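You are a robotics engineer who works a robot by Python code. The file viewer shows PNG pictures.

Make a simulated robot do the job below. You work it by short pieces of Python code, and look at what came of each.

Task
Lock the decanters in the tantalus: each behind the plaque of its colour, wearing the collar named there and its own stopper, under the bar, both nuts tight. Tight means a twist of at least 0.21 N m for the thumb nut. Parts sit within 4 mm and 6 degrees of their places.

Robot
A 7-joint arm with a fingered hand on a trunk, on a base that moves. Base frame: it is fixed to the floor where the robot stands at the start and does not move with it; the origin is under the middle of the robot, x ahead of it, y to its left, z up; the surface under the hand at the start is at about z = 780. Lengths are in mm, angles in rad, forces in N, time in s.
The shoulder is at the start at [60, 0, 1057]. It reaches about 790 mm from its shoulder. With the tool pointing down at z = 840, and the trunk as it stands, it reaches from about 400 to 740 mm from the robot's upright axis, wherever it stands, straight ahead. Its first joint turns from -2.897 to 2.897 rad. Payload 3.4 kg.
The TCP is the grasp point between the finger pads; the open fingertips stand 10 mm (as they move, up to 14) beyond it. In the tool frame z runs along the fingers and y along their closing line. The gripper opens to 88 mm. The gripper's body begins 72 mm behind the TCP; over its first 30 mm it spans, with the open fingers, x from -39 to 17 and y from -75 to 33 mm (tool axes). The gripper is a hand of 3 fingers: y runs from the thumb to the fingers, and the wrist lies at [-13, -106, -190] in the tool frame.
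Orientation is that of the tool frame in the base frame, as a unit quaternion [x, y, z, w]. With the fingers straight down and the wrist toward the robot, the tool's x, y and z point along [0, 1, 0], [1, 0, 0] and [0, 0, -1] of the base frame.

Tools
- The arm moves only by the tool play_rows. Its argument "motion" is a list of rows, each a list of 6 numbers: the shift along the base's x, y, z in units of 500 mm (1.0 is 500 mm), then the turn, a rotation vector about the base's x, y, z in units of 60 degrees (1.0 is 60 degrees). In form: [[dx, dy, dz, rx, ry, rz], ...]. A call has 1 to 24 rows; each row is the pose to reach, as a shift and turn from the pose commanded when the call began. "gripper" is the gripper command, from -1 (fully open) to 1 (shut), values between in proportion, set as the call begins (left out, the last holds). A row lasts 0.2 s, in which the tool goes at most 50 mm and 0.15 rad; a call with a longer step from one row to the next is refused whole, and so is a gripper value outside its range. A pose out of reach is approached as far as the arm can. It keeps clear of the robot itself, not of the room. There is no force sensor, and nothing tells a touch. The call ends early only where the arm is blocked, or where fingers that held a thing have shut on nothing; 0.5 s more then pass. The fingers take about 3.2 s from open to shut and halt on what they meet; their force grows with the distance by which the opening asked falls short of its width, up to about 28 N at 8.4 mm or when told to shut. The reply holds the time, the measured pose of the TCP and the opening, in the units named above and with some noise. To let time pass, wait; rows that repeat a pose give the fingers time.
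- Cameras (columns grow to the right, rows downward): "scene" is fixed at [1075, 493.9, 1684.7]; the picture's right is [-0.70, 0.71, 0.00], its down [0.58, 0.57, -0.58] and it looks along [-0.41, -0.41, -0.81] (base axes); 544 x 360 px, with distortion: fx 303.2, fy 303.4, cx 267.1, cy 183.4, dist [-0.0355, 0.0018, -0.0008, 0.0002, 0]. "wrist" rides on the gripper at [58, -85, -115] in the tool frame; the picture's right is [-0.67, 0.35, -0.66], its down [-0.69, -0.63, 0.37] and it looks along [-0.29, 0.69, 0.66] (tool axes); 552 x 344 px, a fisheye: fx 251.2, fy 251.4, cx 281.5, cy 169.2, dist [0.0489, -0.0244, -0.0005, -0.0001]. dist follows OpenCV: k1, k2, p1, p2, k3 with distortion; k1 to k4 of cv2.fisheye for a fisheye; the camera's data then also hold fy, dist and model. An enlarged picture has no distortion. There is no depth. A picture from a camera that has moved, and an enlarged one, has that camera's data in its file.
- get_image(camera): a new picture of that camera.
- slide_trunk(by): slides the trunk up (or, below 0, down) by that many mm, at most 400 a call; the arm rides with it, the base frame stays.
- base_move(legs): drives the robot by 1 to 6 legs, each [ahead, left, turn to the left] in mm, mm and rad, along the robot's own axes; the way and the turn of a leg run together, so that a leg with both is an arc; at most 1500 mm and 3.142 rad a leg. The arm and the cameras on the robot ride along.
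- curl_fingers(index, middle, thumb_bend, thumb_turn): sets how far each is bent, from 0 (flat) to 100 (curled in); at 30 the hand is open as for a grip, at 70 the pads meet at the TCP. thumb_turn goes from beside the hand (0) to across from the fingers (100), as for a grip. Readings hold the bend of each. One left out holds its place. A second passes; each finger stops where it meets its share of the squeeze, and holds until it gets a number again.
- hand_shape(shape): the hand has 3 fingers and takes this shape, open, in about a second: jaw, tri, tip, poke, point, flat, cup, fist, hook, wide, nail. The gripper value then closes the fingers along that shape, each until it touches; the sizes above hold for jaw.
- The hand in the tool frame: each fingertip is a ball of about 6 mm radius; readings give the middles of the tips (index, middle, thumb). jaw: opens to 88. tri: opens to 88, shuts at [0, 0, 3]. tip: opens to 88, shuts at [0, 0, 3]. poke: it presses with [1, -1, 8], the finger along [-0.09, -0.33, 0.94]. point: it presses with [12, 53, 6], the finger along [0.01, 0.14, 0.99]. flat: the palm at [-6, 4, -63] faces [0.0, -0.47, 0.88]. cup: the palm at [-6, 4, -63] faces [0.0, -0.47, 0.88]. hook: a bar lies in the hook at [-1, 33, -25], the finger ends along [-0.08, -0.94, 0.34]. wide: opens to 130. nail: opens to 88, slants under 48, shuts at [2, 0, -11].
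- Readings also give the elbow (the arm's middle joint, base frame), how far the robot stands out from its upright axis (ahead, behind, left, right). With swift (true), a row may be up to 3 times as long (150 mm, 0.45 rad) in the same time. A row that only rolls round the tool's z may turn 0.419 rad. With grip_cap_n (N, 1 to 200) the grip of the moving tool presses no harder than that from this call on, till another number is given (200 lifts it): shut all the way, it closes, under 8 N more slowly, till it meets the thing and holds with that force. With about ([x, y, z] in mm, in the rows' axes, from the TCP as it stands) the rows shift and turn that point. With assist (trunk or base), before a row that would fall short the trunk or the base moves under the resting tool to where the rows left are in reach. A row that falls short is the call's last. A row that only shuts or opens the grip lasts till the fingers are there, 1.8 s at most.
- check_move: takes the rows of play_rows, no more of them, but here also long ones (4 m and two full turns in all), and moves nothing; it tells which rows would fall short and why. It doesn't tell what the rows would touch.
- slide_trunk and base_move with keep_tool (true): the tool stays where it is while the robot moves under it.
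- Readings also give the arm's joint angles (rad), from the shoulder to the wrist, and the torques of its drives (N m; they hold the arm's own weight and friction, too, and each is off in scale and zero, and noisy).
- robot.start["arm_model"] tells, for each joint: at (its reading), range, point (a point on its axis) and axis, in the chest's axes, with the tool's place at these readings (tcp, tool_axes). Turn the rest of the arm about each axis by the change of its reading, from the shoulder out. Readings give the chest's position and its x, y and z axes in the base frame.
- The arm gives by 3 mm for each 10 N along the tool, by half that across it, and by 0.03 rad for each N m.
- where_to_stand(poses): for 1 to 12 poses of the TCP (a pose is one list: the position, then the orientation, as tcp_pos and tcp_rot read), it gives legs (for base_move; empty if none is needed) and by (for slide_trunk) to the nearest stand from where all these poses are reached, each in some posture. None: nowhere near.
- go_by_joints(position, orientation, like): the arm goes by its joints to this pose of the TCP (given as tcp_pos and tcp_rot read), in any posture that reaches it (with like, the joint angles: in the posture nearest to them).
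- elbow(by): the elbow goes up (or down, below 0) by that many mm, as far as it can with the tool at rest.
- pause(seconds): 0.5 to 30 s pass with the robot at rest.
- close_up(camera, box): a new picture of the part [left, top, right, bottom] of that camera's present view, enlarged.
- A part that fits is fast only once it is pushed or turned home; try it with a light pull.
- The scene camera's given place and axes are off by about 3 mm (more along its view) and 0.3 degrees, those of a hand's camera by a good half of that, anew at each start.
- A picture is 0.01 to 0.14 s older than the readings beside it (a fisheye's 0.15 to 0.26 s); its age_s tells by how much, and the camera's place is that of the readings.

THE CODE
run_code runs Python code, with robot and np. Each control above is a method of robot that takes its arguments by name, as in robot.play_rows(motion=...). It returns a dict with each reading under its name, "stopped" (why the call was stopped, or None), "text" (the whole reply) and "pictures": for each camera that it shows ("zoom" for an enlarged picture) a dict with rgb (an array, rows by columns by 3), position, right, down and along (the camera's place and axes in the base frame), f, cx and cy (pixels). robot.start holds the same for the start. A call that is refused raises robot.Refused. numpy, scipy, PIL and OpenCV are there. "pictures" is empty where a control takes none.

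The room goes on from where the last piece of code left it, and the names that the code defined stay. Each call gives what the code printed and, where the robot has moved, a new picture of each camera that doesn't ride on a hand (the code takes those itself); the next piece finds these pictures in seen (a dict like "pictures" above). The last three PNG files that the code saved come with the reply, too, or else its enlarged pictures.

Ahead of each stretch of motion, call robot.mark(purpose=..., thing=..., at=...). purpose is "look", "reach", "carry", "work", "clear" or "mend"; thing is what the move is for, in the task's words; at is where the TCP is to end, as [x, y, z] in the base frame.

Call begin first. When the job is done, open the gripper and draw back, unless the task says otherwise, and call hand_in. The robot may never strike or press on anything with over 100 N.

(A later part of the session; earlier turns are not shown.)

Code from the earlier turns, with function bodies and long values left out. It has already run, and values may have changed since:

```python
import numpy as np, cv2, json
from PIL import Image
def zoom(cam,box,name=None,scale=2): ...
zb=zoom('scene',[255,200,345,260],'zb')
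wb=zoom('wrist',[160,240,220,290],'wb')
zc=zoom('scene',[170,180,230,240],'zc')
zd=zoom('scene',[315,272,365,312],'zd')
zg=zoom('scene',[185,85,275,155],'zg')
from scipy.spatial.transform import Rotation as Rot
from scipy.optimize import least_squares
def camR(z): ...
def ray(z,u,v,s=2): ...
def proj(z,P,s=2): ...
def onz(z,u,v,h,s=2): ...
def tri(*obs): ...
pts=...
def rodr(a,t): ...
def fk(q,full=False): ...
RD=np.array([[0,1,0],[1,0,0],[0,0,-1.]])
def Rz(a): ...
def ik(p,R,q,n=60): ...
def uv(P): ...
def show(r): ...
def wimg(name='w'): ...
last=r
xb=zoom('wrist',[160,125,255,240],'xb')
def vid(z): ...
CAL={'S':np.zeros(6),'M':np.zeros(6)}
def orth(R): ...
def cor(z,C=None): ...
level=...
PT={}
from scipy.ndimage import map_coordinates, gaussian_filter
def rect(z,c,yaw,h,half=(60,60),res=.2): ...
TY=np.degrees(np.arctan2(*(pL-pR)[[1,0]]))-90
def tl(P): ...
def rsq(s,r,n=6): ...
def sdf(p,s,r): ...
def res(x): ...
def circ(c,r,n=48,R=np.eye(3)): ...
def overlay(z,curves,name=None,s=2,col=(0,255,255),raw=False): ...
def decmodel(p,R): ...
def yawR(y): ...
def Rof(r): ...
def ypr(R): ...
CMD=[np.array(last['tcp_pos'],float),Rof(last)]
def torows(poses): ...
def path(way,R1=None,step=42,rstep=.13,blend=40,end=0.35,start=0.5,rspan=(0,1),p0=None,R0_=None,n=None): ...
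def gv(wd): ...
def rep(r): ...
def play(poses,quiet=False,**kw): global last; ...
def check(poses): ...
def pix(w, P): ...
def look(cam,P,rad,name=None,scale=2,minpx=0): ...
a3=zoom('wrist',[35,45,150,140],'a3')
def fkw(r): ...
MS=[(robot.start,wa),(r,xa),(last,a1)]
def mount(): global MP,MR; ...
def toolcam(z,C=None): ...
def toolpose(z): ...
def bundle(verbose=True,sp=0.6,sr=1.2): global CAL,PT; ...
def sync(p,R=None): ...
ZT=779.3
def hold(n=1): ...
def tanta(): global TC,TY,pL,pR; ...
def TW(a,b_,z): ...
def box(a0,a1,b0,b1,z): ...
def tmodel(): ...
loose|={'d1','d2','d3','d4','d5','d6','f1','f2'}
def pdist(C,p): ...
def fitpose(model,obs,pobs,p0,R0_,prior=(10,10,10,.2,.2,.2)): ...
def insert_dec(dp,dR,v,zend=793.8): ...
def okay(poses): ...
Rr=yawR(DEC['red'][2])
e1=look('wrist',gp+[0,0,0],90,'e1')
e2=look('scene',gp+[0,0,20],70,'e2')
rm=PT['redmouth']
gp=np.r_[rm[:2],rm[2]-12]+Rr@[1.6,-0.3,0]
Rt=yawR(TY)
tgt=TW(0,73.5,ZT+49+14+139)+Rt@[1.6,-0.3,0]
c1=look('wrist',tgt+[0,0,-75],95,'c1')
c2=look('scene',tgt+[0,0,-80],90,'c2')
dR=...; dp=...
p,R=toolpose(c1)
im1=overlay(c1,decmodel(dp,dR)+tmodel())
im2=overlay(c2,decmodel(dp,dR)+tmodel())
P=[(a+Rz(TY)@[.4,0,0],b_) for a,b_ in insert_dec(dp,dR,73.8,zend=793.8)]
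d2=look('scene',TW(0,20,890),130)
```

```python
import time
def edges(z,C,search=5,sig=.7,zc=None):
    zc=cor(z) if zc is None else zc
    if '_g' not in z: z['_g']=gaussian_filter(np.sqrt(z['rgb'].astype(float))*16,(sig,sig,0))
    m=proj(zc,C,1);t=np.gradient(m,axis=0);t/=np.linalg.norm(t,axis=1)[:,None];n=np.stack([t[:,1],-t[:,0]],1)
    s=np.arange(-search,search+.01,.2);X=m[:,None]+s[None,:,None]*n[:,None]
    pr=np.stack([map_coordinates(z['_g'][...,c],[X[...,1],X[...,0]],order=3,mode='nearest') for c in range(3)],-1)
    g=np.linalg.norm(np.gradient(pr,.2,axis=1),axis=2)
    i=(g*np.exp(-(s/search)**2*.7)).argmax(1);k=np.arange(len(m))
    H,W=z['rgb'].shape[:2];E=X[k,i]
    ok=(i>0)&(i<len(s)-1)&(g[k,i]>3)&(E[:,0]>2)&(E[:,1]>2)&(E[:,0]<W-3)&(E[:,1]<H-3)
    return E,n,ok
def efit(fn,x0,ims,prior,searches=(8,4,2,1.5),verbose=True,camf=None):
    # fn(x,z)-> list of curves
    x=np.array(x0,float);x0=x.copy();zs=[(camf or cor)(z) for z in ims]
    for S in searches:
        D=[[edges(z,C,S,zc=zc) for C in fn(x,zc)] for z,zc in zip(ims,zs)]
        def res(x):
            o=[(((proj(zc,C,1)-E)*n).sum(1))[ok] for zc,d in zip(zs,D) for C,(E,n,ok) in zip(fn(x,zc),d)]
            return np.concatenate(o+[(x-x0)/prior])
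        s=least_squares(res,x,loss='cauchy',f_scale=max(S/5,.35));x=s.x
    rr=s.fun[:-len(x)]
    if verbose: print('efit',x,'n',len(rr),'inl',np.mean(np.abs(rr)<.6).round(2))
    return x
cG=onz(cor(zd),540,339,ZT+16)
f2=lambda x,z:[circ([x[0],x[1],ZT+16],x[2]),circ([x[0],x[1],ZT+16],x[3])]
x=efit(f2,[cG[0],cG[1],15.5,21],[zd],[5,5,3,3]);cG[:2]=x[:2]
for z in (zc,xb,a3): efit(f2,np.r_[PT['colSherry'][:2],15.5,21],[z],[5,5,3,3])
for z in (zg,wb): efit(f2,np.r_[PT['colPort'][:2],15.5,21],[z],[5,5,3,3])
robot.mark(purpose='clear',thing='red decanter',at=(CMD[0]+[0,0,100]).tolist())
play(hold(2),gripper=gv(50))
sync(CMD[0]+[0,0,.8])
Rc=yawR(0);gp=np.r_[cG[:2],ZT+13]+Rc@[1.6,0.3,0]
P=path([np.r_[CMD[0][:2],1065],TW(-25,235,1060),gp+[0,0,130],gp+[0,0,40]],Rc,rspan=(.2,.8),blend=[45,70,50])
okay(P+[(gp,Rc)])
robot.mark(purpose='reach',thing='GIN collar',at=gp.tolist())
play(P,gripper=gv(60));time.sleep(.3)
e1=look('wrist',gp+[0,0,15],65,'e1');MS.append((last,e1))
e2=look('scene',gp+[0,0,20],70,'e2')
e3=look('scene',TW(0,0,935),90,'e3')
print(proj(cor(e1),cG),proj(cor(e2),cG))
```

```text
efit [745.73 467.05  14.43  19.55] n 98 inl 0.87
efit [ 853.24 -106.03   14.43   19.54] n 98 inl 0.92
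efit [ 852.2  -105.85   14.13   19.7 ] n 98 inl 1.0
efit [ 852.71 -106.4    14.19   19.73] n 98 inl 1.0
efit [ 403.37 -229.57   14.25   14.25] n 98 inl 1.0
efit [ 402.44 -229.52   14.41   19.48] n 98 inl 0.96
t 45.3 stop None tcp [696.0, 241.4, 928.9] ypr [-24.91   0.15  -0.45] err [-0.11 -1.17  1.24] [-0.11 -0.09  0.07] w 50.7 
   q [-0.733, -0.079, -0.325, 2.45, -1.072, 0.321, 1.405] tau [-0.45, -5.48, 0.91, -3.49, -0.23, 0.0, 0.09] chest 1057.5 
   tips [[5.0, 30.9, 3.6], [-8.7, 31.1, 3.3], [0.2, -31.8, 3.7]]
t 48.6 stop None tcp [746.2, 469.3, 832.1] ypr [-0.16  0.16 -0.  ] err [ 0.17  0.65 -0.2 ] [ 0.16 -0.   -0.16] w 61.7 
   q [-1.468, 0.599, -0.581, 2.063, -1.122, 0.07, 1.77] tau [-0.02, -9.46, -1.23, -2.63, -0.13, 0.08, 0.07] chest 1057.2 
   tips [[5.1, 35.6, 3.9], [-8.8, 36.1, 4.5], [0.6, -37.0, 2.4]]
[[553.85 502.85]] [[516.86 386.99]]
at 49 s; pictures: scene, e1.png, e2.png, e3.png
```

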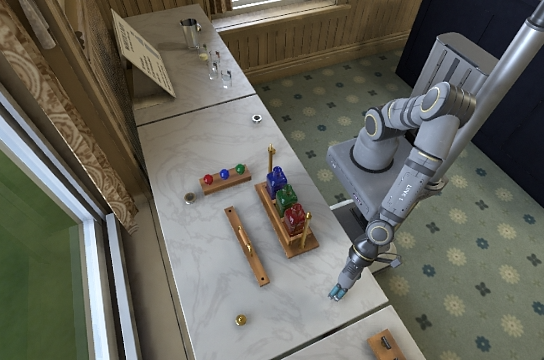

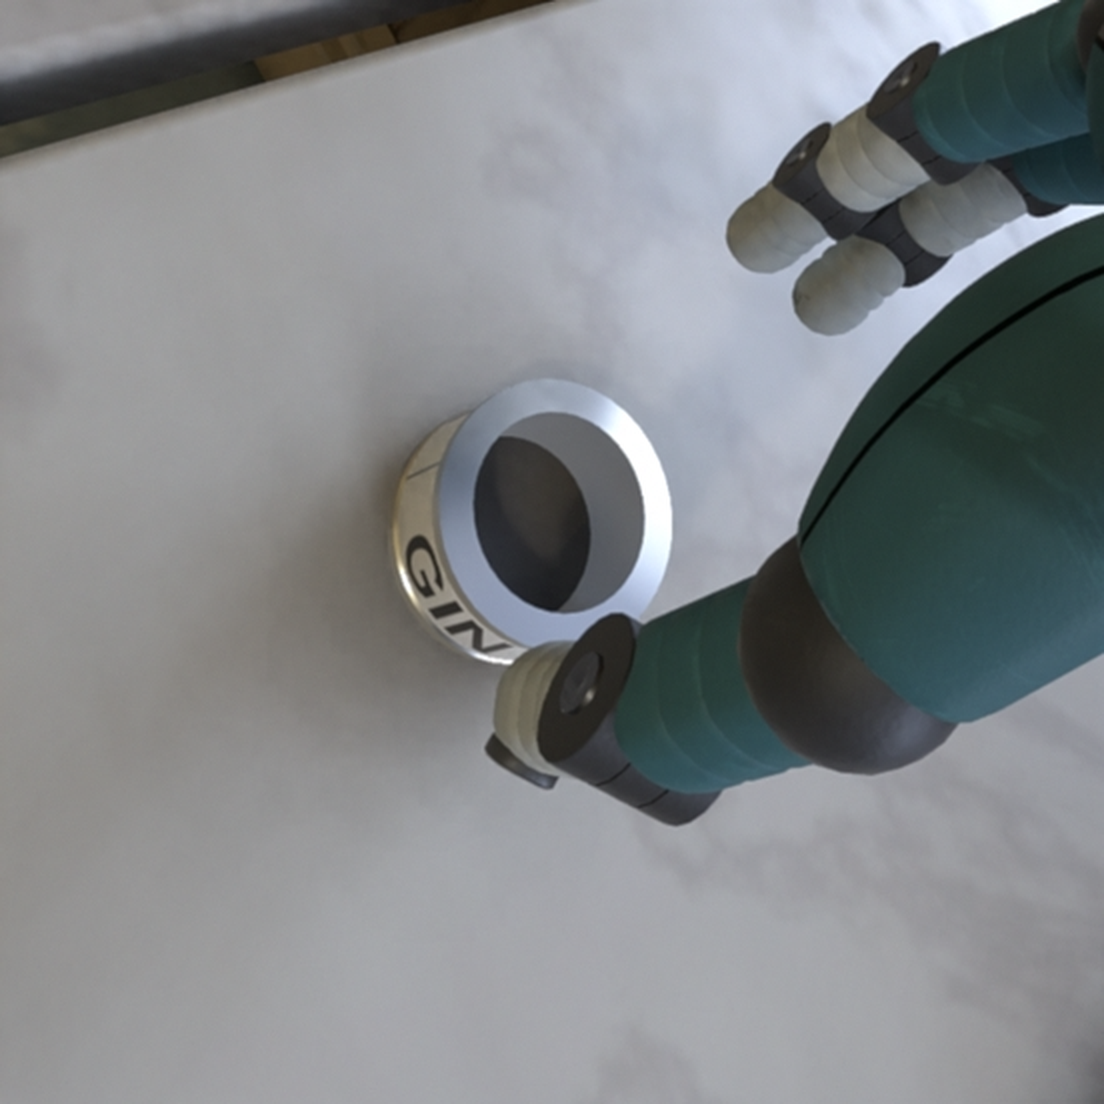

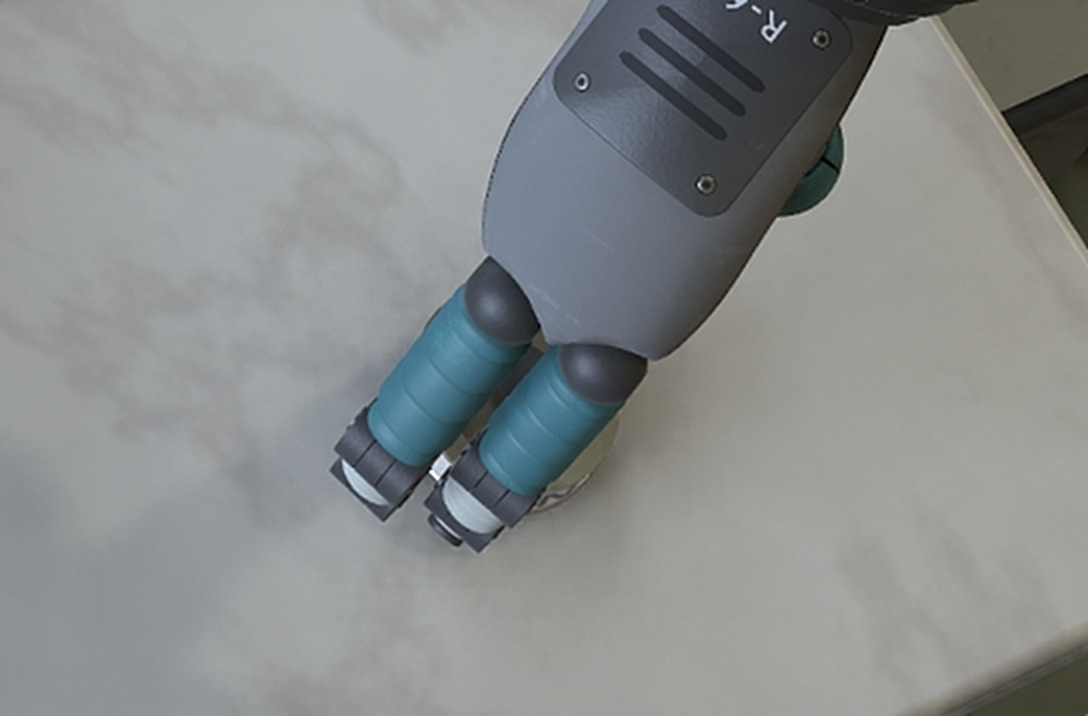

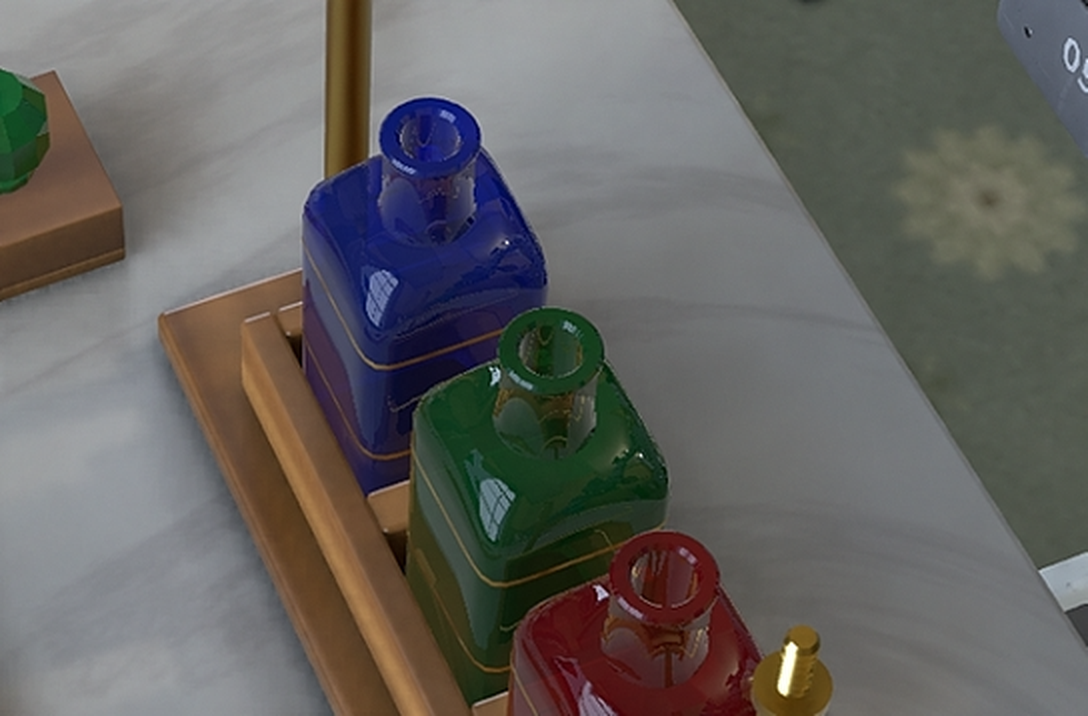

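```python
def arc(c,r,a0,a1,n=24,R=np.eye(3)):
    t=np.radians(np.linspace(a0,a1,n));return np.array(c)+(np.stack([r*np.cos(t),r*np.sin(t),0*t],1))@R.T
def azim(c,z): d=np.array(c)[:2]-z['position'][:2];return np.degrees(np.arctan2(d[1],d[0]))
def colmodel(x,z):
    R=Rot.from_rotvec([x[3],x[4],0],degrees=True).as_matrix() if len(x)>3 else np.eye(3);a=azim(x,z)
    return [circ(x[:3],14.4,R=R),circ(x[:3],19.55,R=R),arc(x[:3]-R@[0,0,16],14.4,a-45,a+45,R=R)]
c0=onz(cor(e1),559,512,ZT+16)
x=efit(colmodel,c0,[e1],[5,5,5]);print(x-cG)
p,R=toolpose(e1);print('tool',p,p-CMD[0],'rel',x-p)
cGw=x.copy()
MOU={}
mf=lambda x,z:[circ([x[0],x[1],944],x[2])]
for k,(u,v) in dict(blue=(430,136),green=(553,350),red=(666,578)).items():
    c=onz(cor(e3),u,v,944);y=efit(mf,[c[0],c[1],13.5],[e3],[3,3,1],searches=(3,2,1.5));MOU[k]=np.r_[y[:2],944.8];print(k,tl(MOU[k]))
mouthpic=e3
im1=overlay(e1,colmodel(x,cor(e1)));im2=overlay(e3,[circ(m-[0,0,.8],13.5) for m in MOU.values()])
Image.fromarray(np.hstack([im1[200:800,330:750],im2[60:660,300:850]])).save('o.png')
```

```text
efit [745.93 465.3  795.32] n 120 inl 0.75
[ 0.2  -1.76  0.02]
tool [746.71 468.78 832.88] [0.68 0.13 0.58] rel [ -0.78  -3.49 -37.56]
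efit [636.25 107.17  13.42] n 49 inl 0.94
blue [  0.29 -74.33 944.8 ]
efit [664.78 176.98  13.32] n 49 inl 0.94
green [ -1.13   1.07 944.8 ]
efit [695.32 242.05  13.4 ] n 49 inl 0.73
red [  1.18  72.91 944.8 ]
at 49 s; pictures: o.png
```

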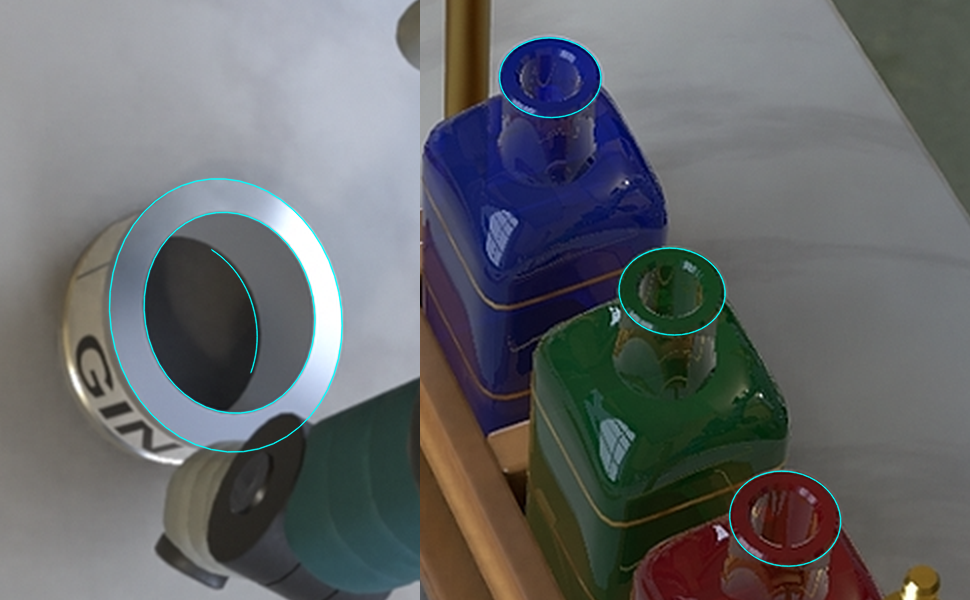

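```python
def colmodel(x,z):
    R=Rot.from_rotvec([x[3],x[4],0],degrees=True).as_matrix() if len(x)>3 else np.eye(3);a=azim(x,z)
    return [circ(x[:3],14.4,R=R),circ(x[:3],19.55,R=R),arc(x[:3]-R@[0,0,15.2],14.4,a-45,a+45,R=R)]
sync(p,R)
gp=cGw+[0,0,-3]+Rc@[1.8,0.3,0]
play(path([gp],Rc,step=16),gripper=gv(52))
play(hold(),gripper=1,grip_cap_n=10)
assert 28<last['width']<42
Rt=yawR(TY)
tgt=MOU['blue']+[0,0,13+12]+Rt@[1.8,0.3,0]
P=path([CMD[0]+[0,0,150],TW(-25,225,1070),TW(0,-74,1065),tgt],Rt,blend=[70,80,50],step=42,rspan=(.15,.7))
print(len(P));okay(P+[(tgt-[0,0,42],Rt)])
robot.mark(purpose='carry',thing='GIN collar',at=(tgt-[0,0,42]).tolist())
play(P);time.sleep(.3)
c1=look('wrist',tgt+[0,0,-15],45,'c1');MS.append((last,c1))
c2=look('scene',tgt+[0,0,0],55,'c2')
c3=look('wrist',tgt+[0,0,-80],130)
```

```text
t 49.9 stop None tcp [746.6, 467.4, 793.4] ypr [ 0.   -0.24 -0.24] err [0.37 0.3  1.08] [-0.24 -0.24 -0.  ] w 51.8 
   q [-1.665, 0.855, -0.794, 2.042, -0.995, -0.127, 1.84] tau [-0.4, -9.26, -3.19, -2.06, 0.11, 0.07, 0.05] chest 1056.0 
   tips [[4.1, 32.8, 3.6], [-9.3, 30.8, 3.1], [0.0, -31.5, 2.8]]
t 51.7 stop None tcp [746.6, 467.4, 793.5] ypr [ 0.   -0.24 -0.24] err [0.37 0.3  1.18] [-0.24 -0.24 -0.  ] w 29.4 
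   q [-1.665, 0.855, -0.794, 2.042, -0.995, -0.127, 1.84] tau [-0.21, -9.76, -3.03, -1.8, 0.03, 0.11, 0.05] chest 1056.0 
   tips [[4.3, 20.9, 3.4], [-9.6, 20.0, 3.5], [-0.1, -24.0, 3.0]]
18
t 55.8 stop None tcp [635.7, 107.7, 971.1] ypr [-23.26  -0.19  -0.13] err [-1.54 -1.01  1.3 ] [-0.19 -0.13  0.05] w 29.5 
   q [-0.792, -0.435, -0.892, 2.464, -0.714, 0.375, 0.438] tau [0.04, -0.99, 2.2, -3.76, -0.17, -0.43, 0.11] chest 1056.2 
   tips [[4.3, 20.9, 3.4], [-9.1, 18.7, 3.0], [-0.1, -24.0, 3.0]]
at 56 s; pictures: scene, c1.png, c2.png
```

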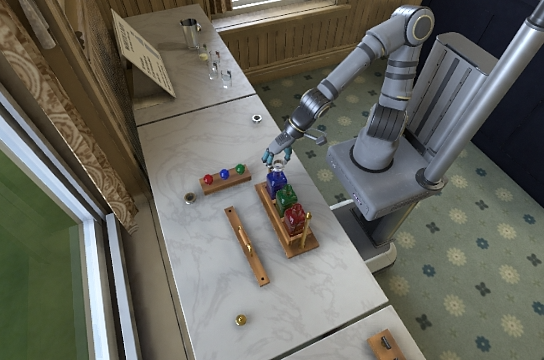

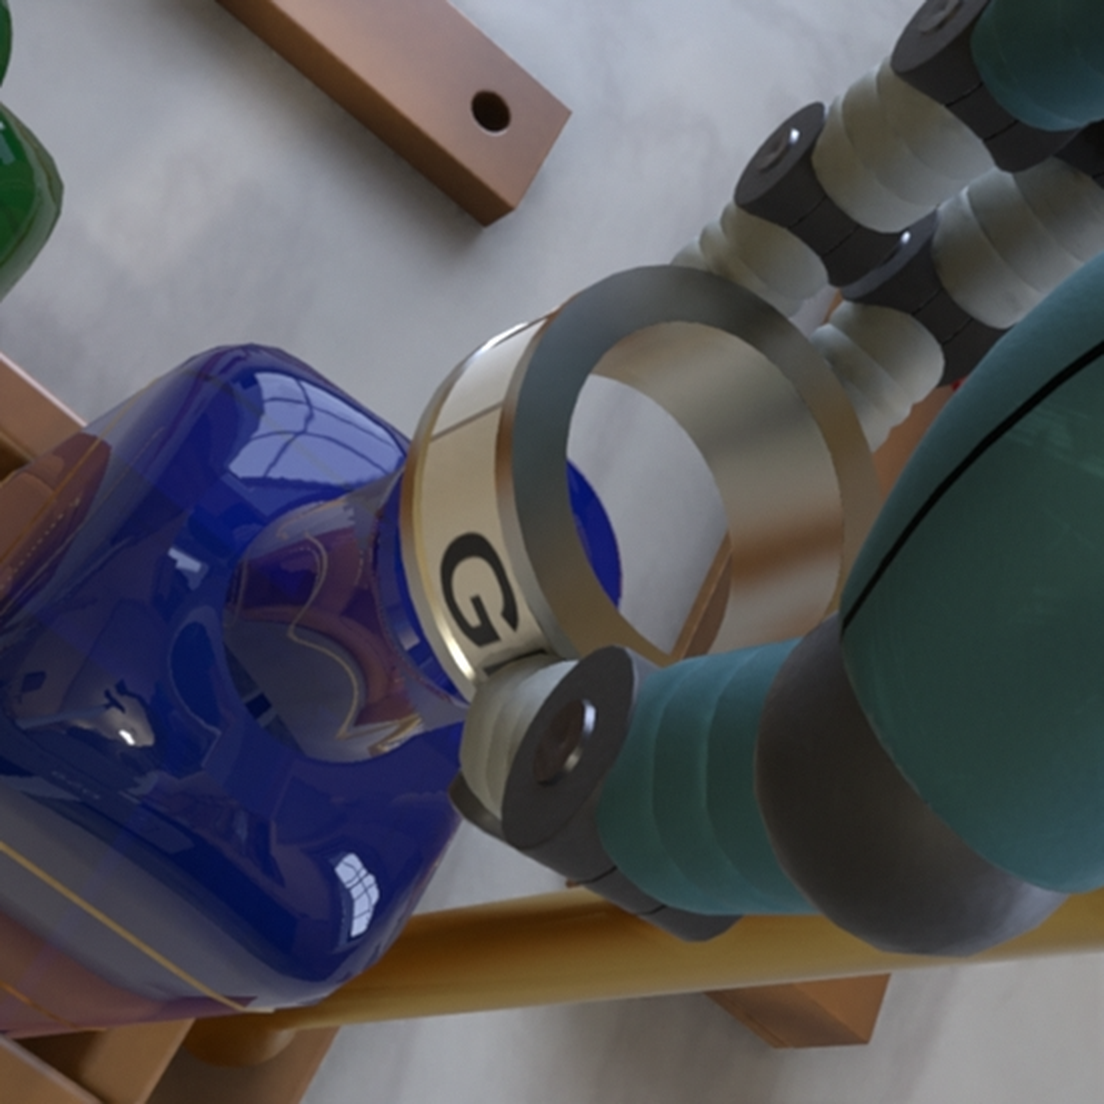

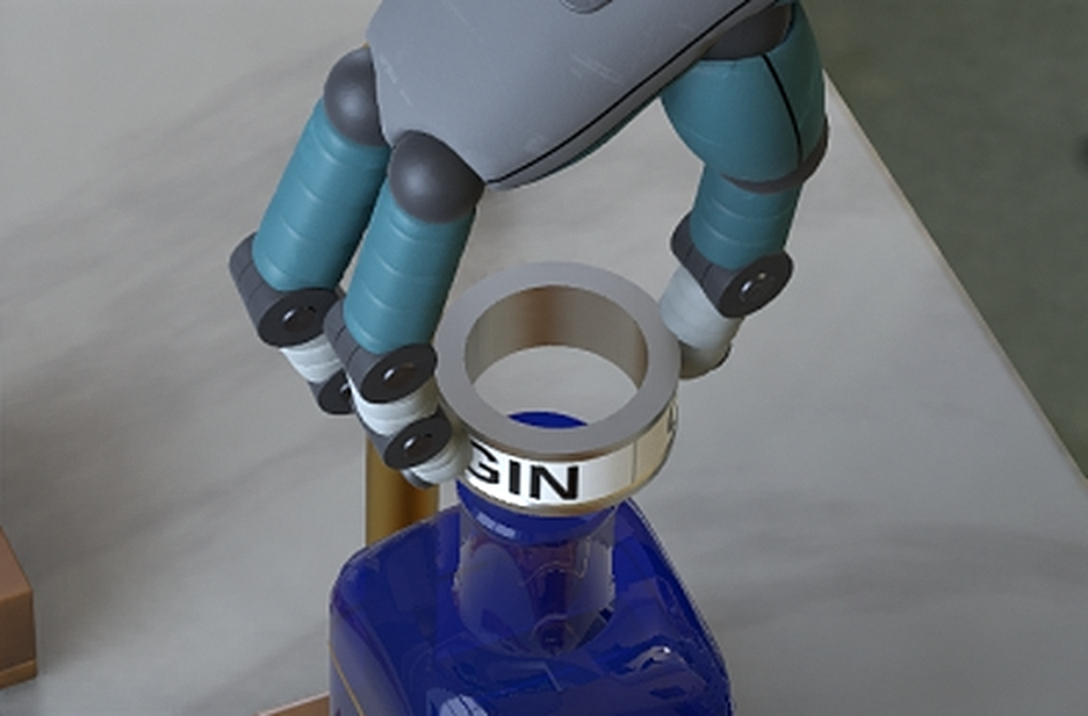

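```python
pts['barholeR']+=[(c1,490,111)];pts['bar_farR']+=[(c1,571,111)]
pts['h7a']=[(c1,565,742),(c2,758,285)];pts['h7b']=[(c1,780,153),(c2,417,441)];pts['h7c']=[(c1,941,12),(c2,398,374)]
def bq(v=()):
    import io,contextlib
    f=io.StringIO()
    with contextlib.redirect_stdout(f): bundle(list(v) or ['none'])
    L=f.getvalue().split('\n');print('\n'.join(l for l in L if not l.startswith('[')));tanta()
mount();bq(['h7a','h7b','h7c','bar_farR']);print(CAL[vid(c1)])
c0=tri((cor(c1),705,498),(cor(c2),556,357))[0]
xc_=efit(colmodel,np.r_[c0,0,0],[c1,c2],[5,5,5,5,5])
def mouthm(x,z):
    if z is None or vid2(z)=='S': return [circ(x[:3]-[0,0,.8],13.4)]
    a=azim(x,z);return [arc(x[:3]-[0,0,.8],13.4,a-25,a+35,30)]
def vid2(z): return 'S' if z['position'][2]>1600 else 'W'
xm=efit(mouthm,MOU['blue'],[c1,mouthpic],[3,3,3],searches=(6,3,2))
Rcol=Rot.from_rotvec([xc_[3],xc_[4],0],degrees=True).as_matrix()
print('collar bottom - mouth',xc_[:3]-Rcol@[0,0,15.2]-xm,'top',xc_[:3]-xm)
p,R=toolpose(c1);print('tool',p-CMD[0],ypr(R),'collar in tool',R.T@(xc_[:3]-p))
im1=overlay(c1,colmodel(xc_,cor(c1))+mouthm(xm,None)+[circ(xm-[0,0,30],13.6)]);im2=overlay(c2,colmodel(xc_,cor(c2))+mouthm(xm,None))
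Image.fromarray(np.hstack([im1[220:820,200:920],im2[80:680,380:760]])).save('o.png')
Image.fromarray(c3['rgb']).resize((1104,1104),Image.LANCZOS).save('c3.png')
```

```text
cost 64.29645257325097
S [ 1.19  1.55 -4.2   4.89 -1.77 -2.26] [1.47 0.99 1.62 0.94 1.28 1.08]
M [ 1.33 -0.01 -0.06 -0.79 -0.45  0.91] [0.36 0.42 1.16 1.16 1.14 1.11]
bar_farR [799.04  14.89 789.82] [0.62 0.76 0.99] res [0.41 0.21 0.95 0.57 0.57 0.18 0.38 0.42 0.29]
h7a [609.3  126.83 985.63] [0.61 0.78 1.08] res [0.18 0.44]
h7b [665.44 107.36 979.51] [0.59 0.75 0.98] res [0.17 0.29]
h7c [ 670.18  107.76 1000.03] [0.6  0.75 0.97] res [0.11 0.2 ]

tantalus [ 665.32  175.42 1004.61] -23.29661660427682 260.8503743609319
[-0.31 -0.76  0.08  0.62  1.52  0.38]
efit [634.92 108.02 974.43  -0.23   0.29] n 225 inl 0.9
efit [635.55 107.   943.33] n 79 inl 0.71
collar bottom - mouth [-0.71  0.96 15.9 ] top [-0.63  1.02 31.1 ]
tool [-1.06 -0.79  2.06] [-23.27  -0.29  -0.23] collar in tool [-0.41 -1.19 -2.58]
at 56 s; pictures: o.png, c3.png
```

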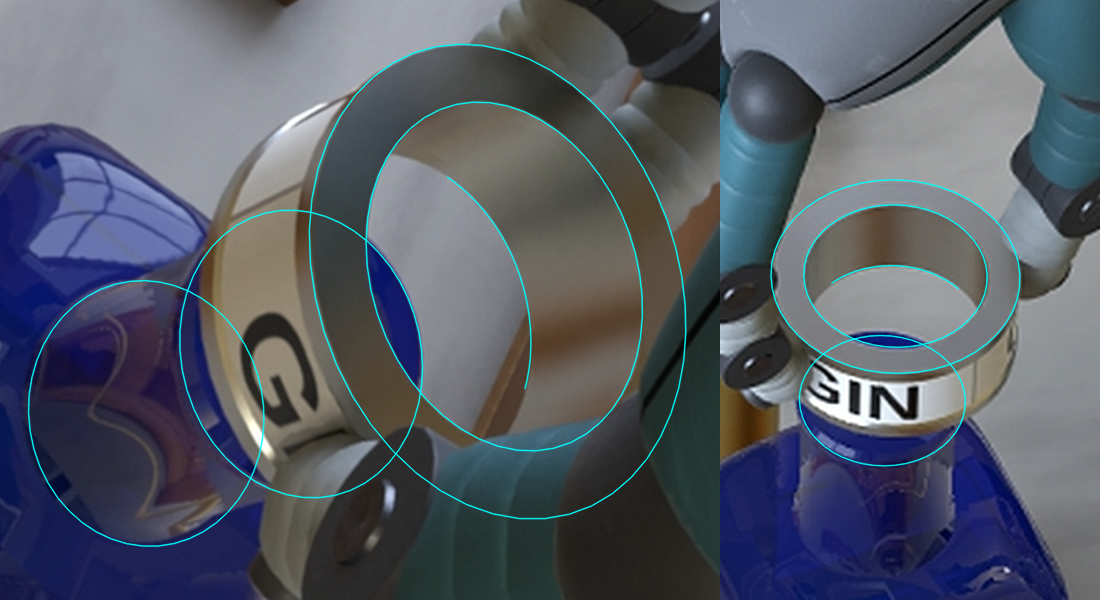

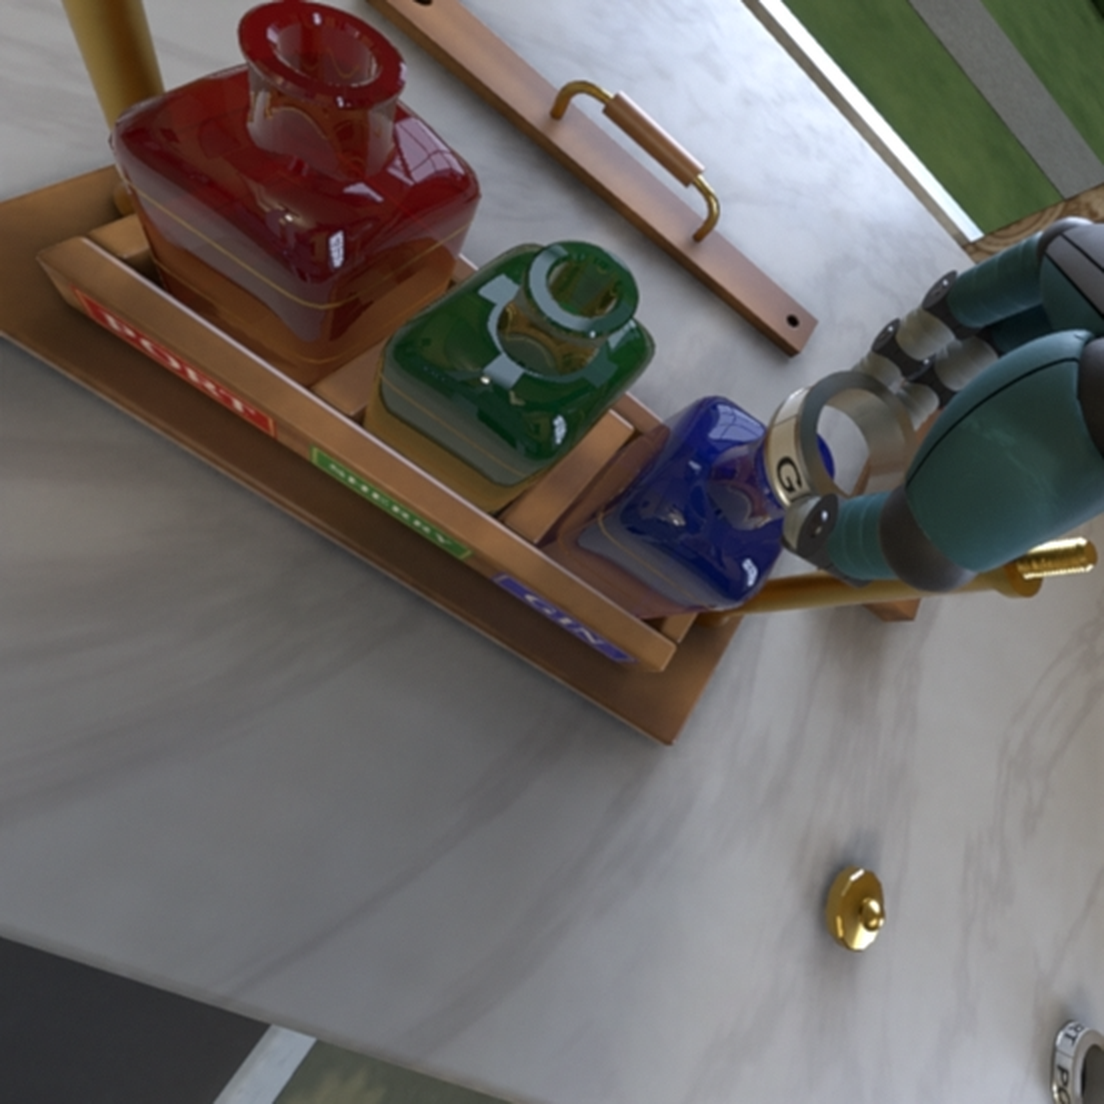

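```python
pts['base_nearR']+=[(c3,672,740)];pts['d1']+=[(c3,633,428)];pts['d5']+=[(c3,357,417)];pts['d3']+=[(c3,535,546)]
pts['mR']=[(c3,325,52),(mouthpic,666,576)];pts['mG']=[(c3,585,285),(mouthpic,553,348)];loose|={'mR','mG'};level.append(['mR','mG'])
bq(['mR','mG']);print(CAL[vid(c1)])
xc_=efit(colmodel,xc_,[c1,c2],[5,5,5,5,5])
def lip(x,z,a0=-90,a1=90,n=40):
    a=azim(x,z);return [arc(np.array(x[:3])-[0,0,.6],13.3,a+a0,a+a1,n)]
xg=efit(lambda x,z:lip(x,z,-100,100),PT['mG'],[c3,mouthpic],[3,3,3],searches=(3,2,1.5))
xr=efit(lambda x,z:lip(x,z,-100,100),PT['mR'],[c3,mouthpic],[3,3,3],searches=(3,2,1.5))
xm=efit(lambda x,z:lip(x,z,-100,100) if vid2(z)=='S' else lip(x,z,-20,40),MOU['blue'],[c1,mouthpic],[3,3,3],searches=(6,3,2))
print(xc_[:3]-xm)
im1=overlay(c1,lip(xm,cor(c1),-180,180)+[circ(xm-[0,0,30],13.6)]);im2=overlay(c2,lip(xm,cor(c2),-180,180)+[circ(xm-[0,0,30],13.6)],s=4)
Image.fromarray(np.hstack([im1[320:820,180:680],im2[800:1300,850:1300]])).save('o.png')
```

```text
cost 66.49308136193564
S [ 1.16  1.53 -4.2   4.85 -1.78 -2.21] [1.47 0.99 1.62 0.93 1.28 1.08]
M [ 1.32 -0.03 -0.08 -0.84 -0.4   0.9 ] [0.36 0.41 1.16 1.16 1.14 1.11]
mR [694.21 241.55 943.59] [1.02 0.97 1.31] res [0.59 0.58]
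mG [664.16 176.7  943.6 ] [1.03 1.05 1.32] res [0.73 0.85]

tantalus [ 665.35  175.4  1004.58] -23.299100938124496 260.8559522326778
[-0.31 -0.76 -0.21  0.57  1.54  0.35]
efit [634.92 107.98 974.36  -0.26   0.3 ] n 225 inl 0.91
efit [664.04 176.58 943.46] n 80 inl 0.86
efit [694.54 241.34 943.24] n 71 inl 0.92
efit [635.52 106.94 943.13] n 79 inl 0.66
[-0.6   1.04 31.22]
at 56 s; pictures: o.png
```

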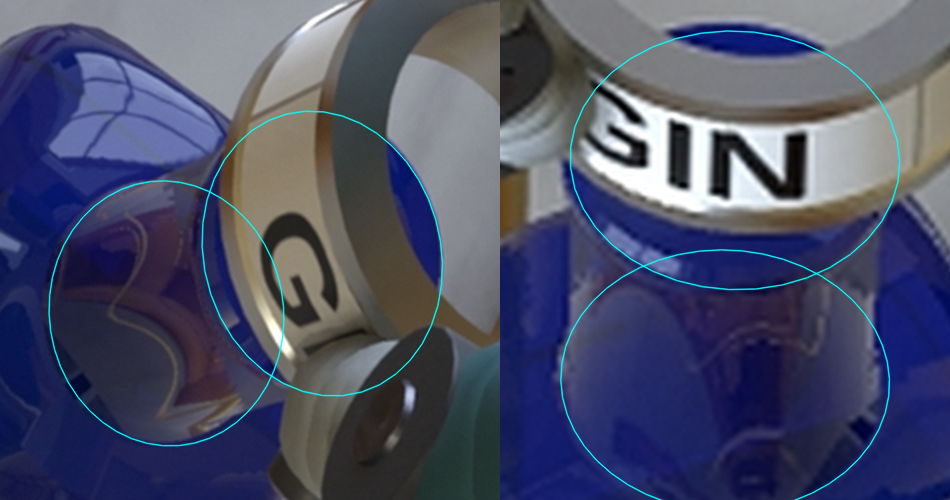

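```python
for rad in (90,130,160,55,40):
    zt=look('scene',TW(0,-20,945),rad)
    print(rad,zt['f']/303.2)
    for X,(a0,a1) in((xg,(-100,100)),(xm,(-20,20))):
        y=efit(lambda x,z:lip(np.r_[x,X[2]],z,a0,a1),X[:2],[zt],[1,1],searches=(4,2,1.5),verbose=False);print('   ',y-X[:2])
```

```text
90 5.877968337730871
    [ 0.13 -0.06]
    [-0.01 -0.84]
130 4.1154353562005275
    [ 0.03 -0.09]
    [ 0.06 -1.2 ]
160 3.3436675461741423
    [0.   0.03]
    [-0.08 -0.88]
55 9.70514511873351
    [ 0.16 -0.01]
    [ 0.02 -0.71]
40 13.2905672823219
    [0.21 0.22]
    [0. 0.]
at 56 s; pictures: 123_zoom.png, 124_zoom.png, 125_zoom.png
```

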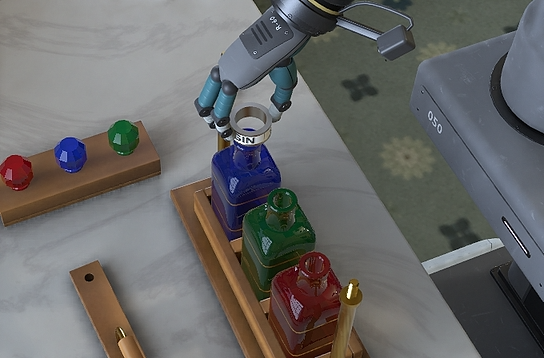

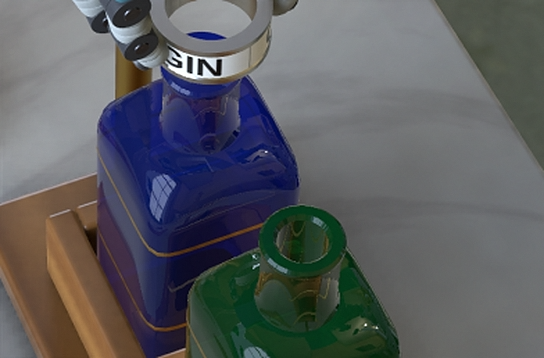

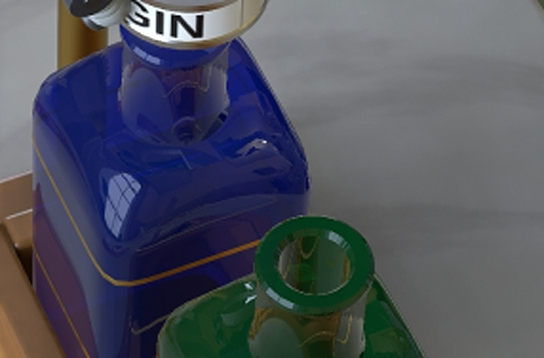

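```python
zt=look('scene',TW(0,0,935),90)
A=rect(mouthpic,xm,TY,943,half=(50,50),res=.2);B=rect(zt,xm,TY,943,half=(50,50),res=.2)
Image.fromarray(np.hstack([A,B,np.clip(128+3*(A.astype(int)-B),0,255).astype(np.uint8)])).save('o.png')
def lip2(x,z):
    if vid2(z)=='S': return lip(x,z,-22,25)+lip(x,z,95,115,8)
    return lip(x,z,-20,40)+lip(x,z,150,200,12)
xm2=efit(lip2,xm+[0,-.8,0],[c1,c2],[3,3,.3],searches=(4,3,2));print(xc_[:3]-xm2)
im1=overlay(c1,lip(xm2,cor(c1),-180,180)+[circ(xm2-[0,0,30],13.6)]);im2=overlay(c2,lip(xm2,cor(c2),-180,180)+[circ(xm2-[0,0,30],13.6)],s=4)
Image.fromarray(np.hstack([im1[320:820,180:680],im2[800:1300,850:1300]])).save('o2.png')
```

```text
efit [635.19 107.55 943.99] n 99 inl 0.72
[-0.27  0.43 30.37]
at 56 s; pictures: o.png, o2.png
```

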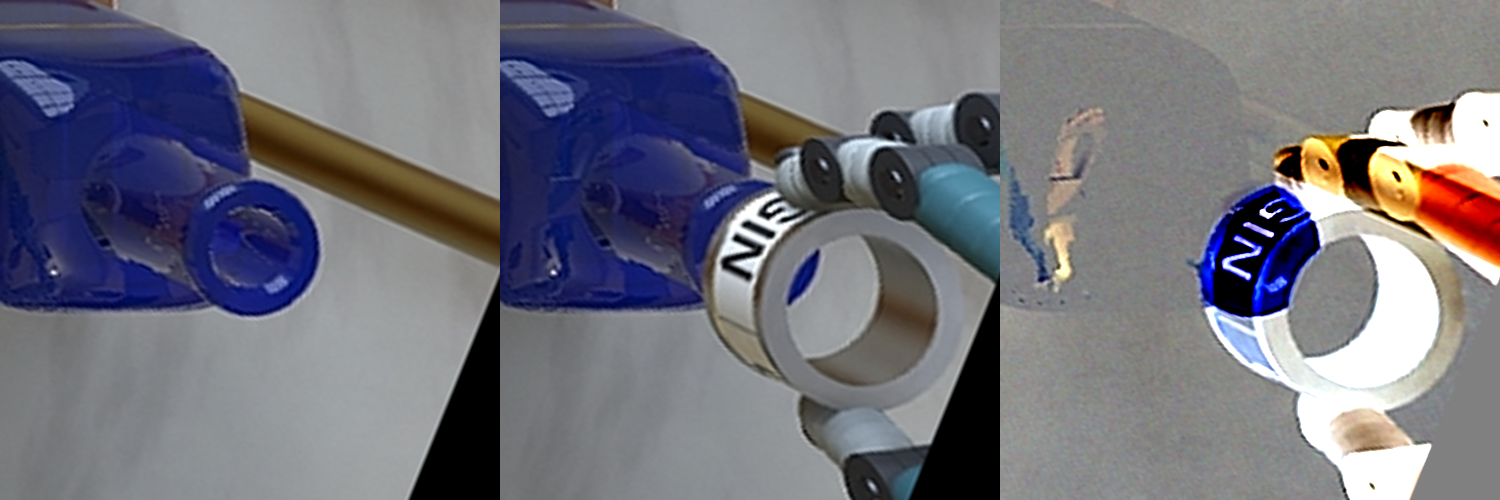

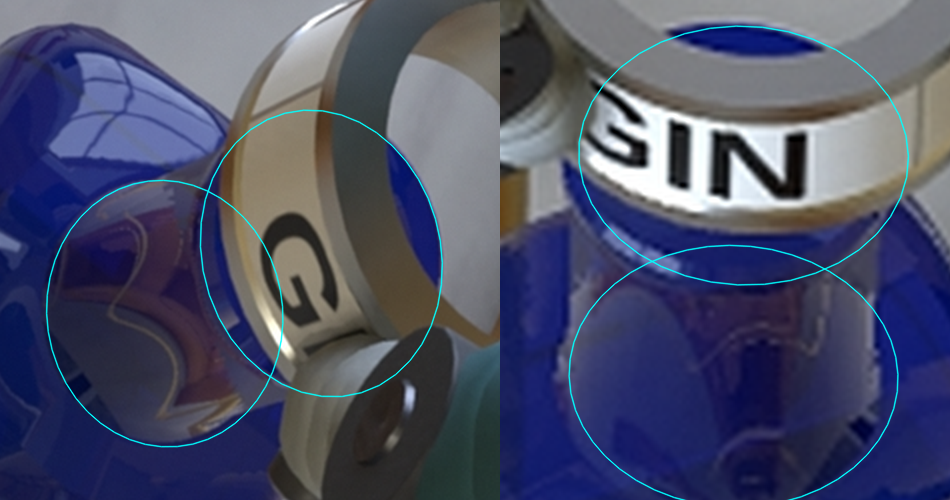

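```python
ZM=943.4
def mouths(pic):
    for k in MOU:
        c=MOU[k];u,v=proj(cor(pic),c-[0,0,.7])[0];c=onz(cor(pic),u,v,ZM-.7)
        y=efit(lambda x,z:[circ([x[0],x[1],ZM-.7],13.38)],c[:2],[pic],[3,3],searches=(2.5,2,1.5));MOU[k]=np.r_[y,ZM];print(k,tl(MOU[k]))
mouths(mouthpic)
sync(*toolpose(c1))
d=MOU['blue']+[0,0,15.2+3]-xc_[:3];print(d)
play(path([CMD[0]+d],step=7));time.sleep(.3)
def measure_collar(guess,k,name='o'):
    a=look('wrist',guess+[0,0,-12],45);b_=look('scene',guess,55)
    # pin this view to the neck, which both cameras see
    x=efit(colmodel,np.r_[guess,0,0],[a,b_],[3,3,3,3,3],searches=(10,6,3,2,1.5))
    im1=overlay(a,colmodel(x,cor(a))+[circ(MOU[k]-[0,0,.7],13.38),circ(MOU[k]-[0,0,30],13.6)]);im2=overlay(b_,colmodel(x,cor(b_))+[circ(MOU[k]-[0,0,.7],13.38)])
    Image.fromarray(np.hstack([im1[220:820,200:920],im2[80:680,360:740]])).save(name+'.png')
    print('collar top - mouth',x[:3]-MOU[k]);return x,a,b_
xc_,c1,c2=measure_collar(xc_[:3]+d,'blue')
```

```text
efit [635.57 106.37] n 49 inl 0.94
blue [ -0.06 -75.17 943.4 ]
efit [664.11 176.35] n 48 inl 0.92
green [ -1.51   0.38 943.4 ]
efit [694.68 241.43] n 49 inl 0.8
red [  0.82  72.25 943.4 ]
[  0.65  -1.61 -12.76]
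t 56.6 stop None tcp [636.9, 105.1, 958.6] ypr [-23.41  -0.29  -0.19] err [ 0.22 -1.36 -0.69] [ 0.01  0.04 -0.14] w 29.4 
   q [-0.808, -0.382, -0.93, 2.478, -0.707, 0.309, 0.436] tau [-0.21, -1.18, 2.05, -3.76, -0.1, -0.45, 0.08] chest 1056.2 
   tips [[4.3, 20.9, 3.4], [-9.0, 20.2, 2.5], [-0.9, -24.3, 3.3]]
efit [636.96 107.03 962.37  -1.06   0.64] n 222 inl 0.79
collar top - mouth [ 1.39  0.66 18.97]
at 57 s; pictures: scene, o.png
```

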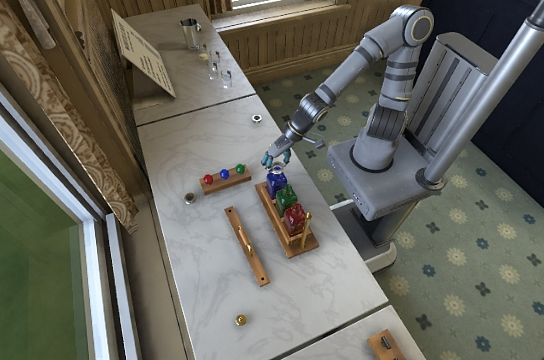

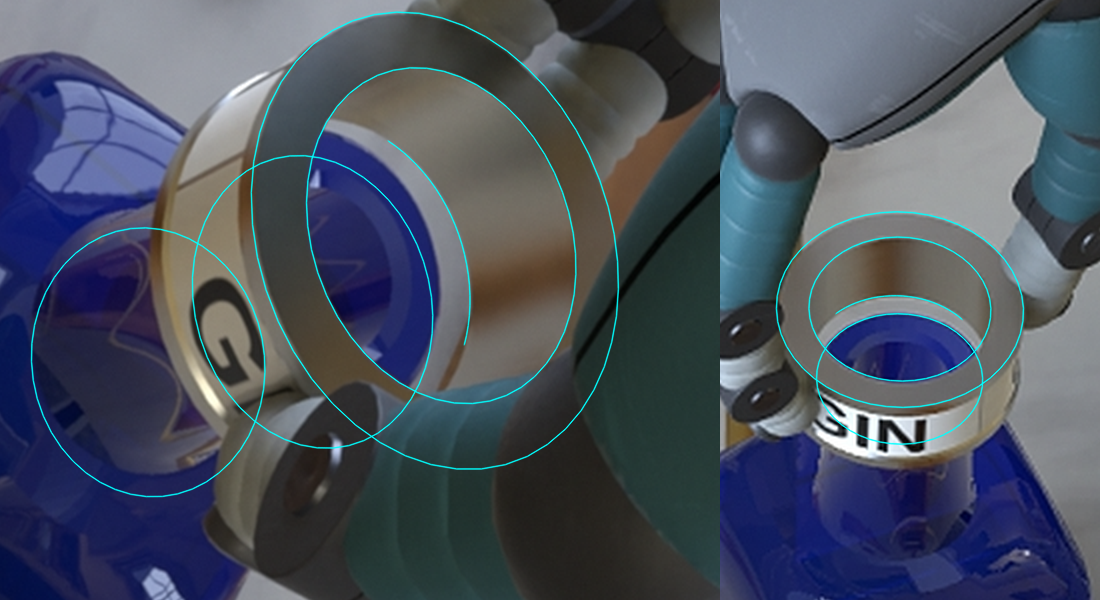

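```python
def joint_collar(x0,k,a,b_,name='o'):
    # view shift from the lip and the neck's foot
    def stat(d,z):
        m=MOU[k]+d;az=azim(m,z);return [arc(m-[0,0,.7],13.38,az-45,az+55,40),arc(m-[0,0,30.3],13.6,az+170,az+260,25)]
    d=efit(stat,np.zeros(3),[a],[.5,.5,.5],searches=(14,8,4,2))
    def fn(x,z):
        if vid2(z)=='S': return colmodel(x[:5],z)
        return colmodel(np.r_[x[:3]+x[5:],x[3:5]],z)+stat(x[5:],z)
    xw=efit(colmodel,x0,[a],[1,1,1,3,3],searches=(8,4,2),verbose=False)
    xs=efit(colmodel,x0,[b_],[1,1,1,3,3],searches=(6,4,2),verbose=False)
    za=cor(a);za['position']=za['position']-d
    P=tri((za,*proj(cor(a),xw[:3])[0]),(cor(b_),*proj(cor(b_),xs[:3])[0]))[0]
    x=efit(fn,np.r_[P,xw[3:5],d],[a,b_],[3,3,3,3,3,.7,.7,.7],searches=(6,4,2,1.5))
    im1=overlay(a,fn(x,cor(a)));im2=overlay(b_,fn(x,cor(b_))+[circ(MOU[k]-[0,0,.7],13.38)])
    Image.fromarray(np.hstack([im1[220:820,200:920],im2[80:680,360:740]])).save(name+'.png')
    print('collar top - mouth',x[:3]-MOU[k]);return x
x=joint_collar(xc_,'blue',c1,c2)
```

```text
efit [1.32 1.76 2.97] n 65 inl 0.86
efit [635.6  106.07 960.12  -1.21   0.76   1.69   0.49   1.65] n 289 inl 0.85
collar top - mouth [ 0.03 -0.31 16.72]
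at 57 s; pictures: o.png
```

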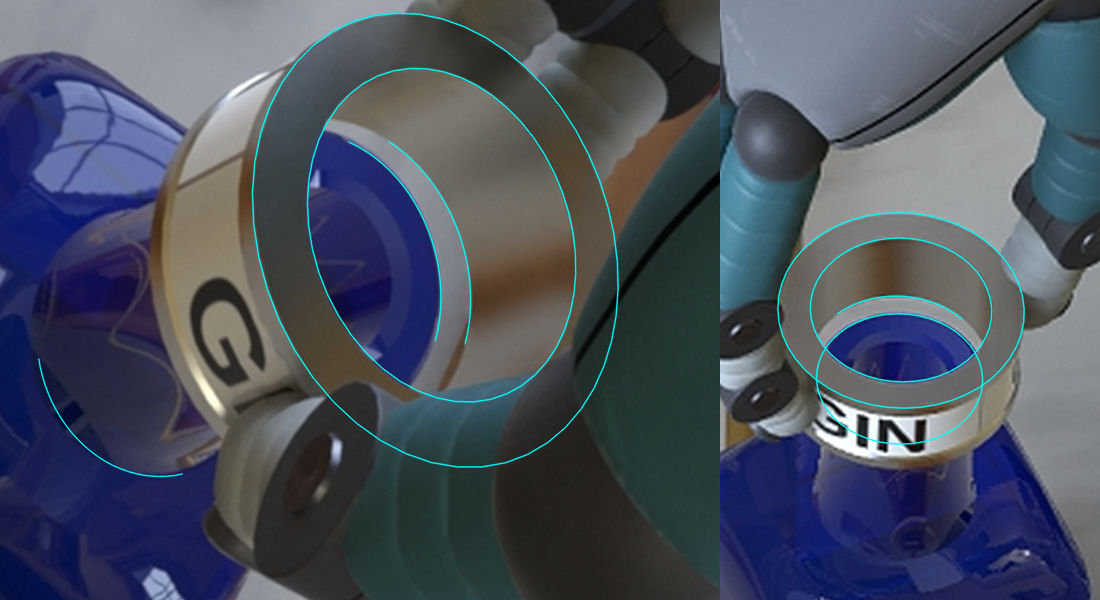

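```python
def slide_collar(x,k):
    R=Rot.from_rotvec([x[3],x[4],0],degrees=True).as_matrix()
    e=MOU[k]-(x[:3]-R@[0,0,11]);gap=x[2]-15.2-ZM;p0=CMD[0]+[e[0],e[1],0]
    zs=[z for z in (9,4) if z<gap-3]+[0.5,-3,-8,-15,-22,-27,-29.5]
    play([(p0+[0,0,z-gap],CMD[1]) for z in zs]);time.sleep(.3)
slide_collar(x,'blue')
d2=look('scene',MOU['blue'],70)
def pair(ims,name='o',h=600):
    Image.fromarray(np.hstack([np.array(Image.fromarray(i).resize((int(i.shape[1]*h/i.shape[0]),h),Image.LANCZOS)) for i in ims])).save(name+'.png')
d1=look('wrist',MOU['blue']-[0,0,20],55)
pair([d1['rgb'],overlay(d2,[circ(MOU['blue']-[0,0,15],19.55)])[:,250:850]])
```

```text
t 58.4 stop None tcp [637.3, 109.2, 927.3] ypr [-23.26  -0.25  -0.03] err [ 0.51  2.2  -0.97] [0.04 0.2  0.02] w 29.5 
   q [-0.855, -0.251, -1.016, 2.519, -0.682, 0.145, 0.438] tau [-0.04, -2.42, 1.62, -3.31, -0.11, -0.3, 0.09] chest 1056.2 
   tips [[4.3, 20.9, 3.4], [-9.0, 20.2, 2.5], [-0.3, -24.2, 3.3]]
at 58 s; pictures: scene, o.png
```

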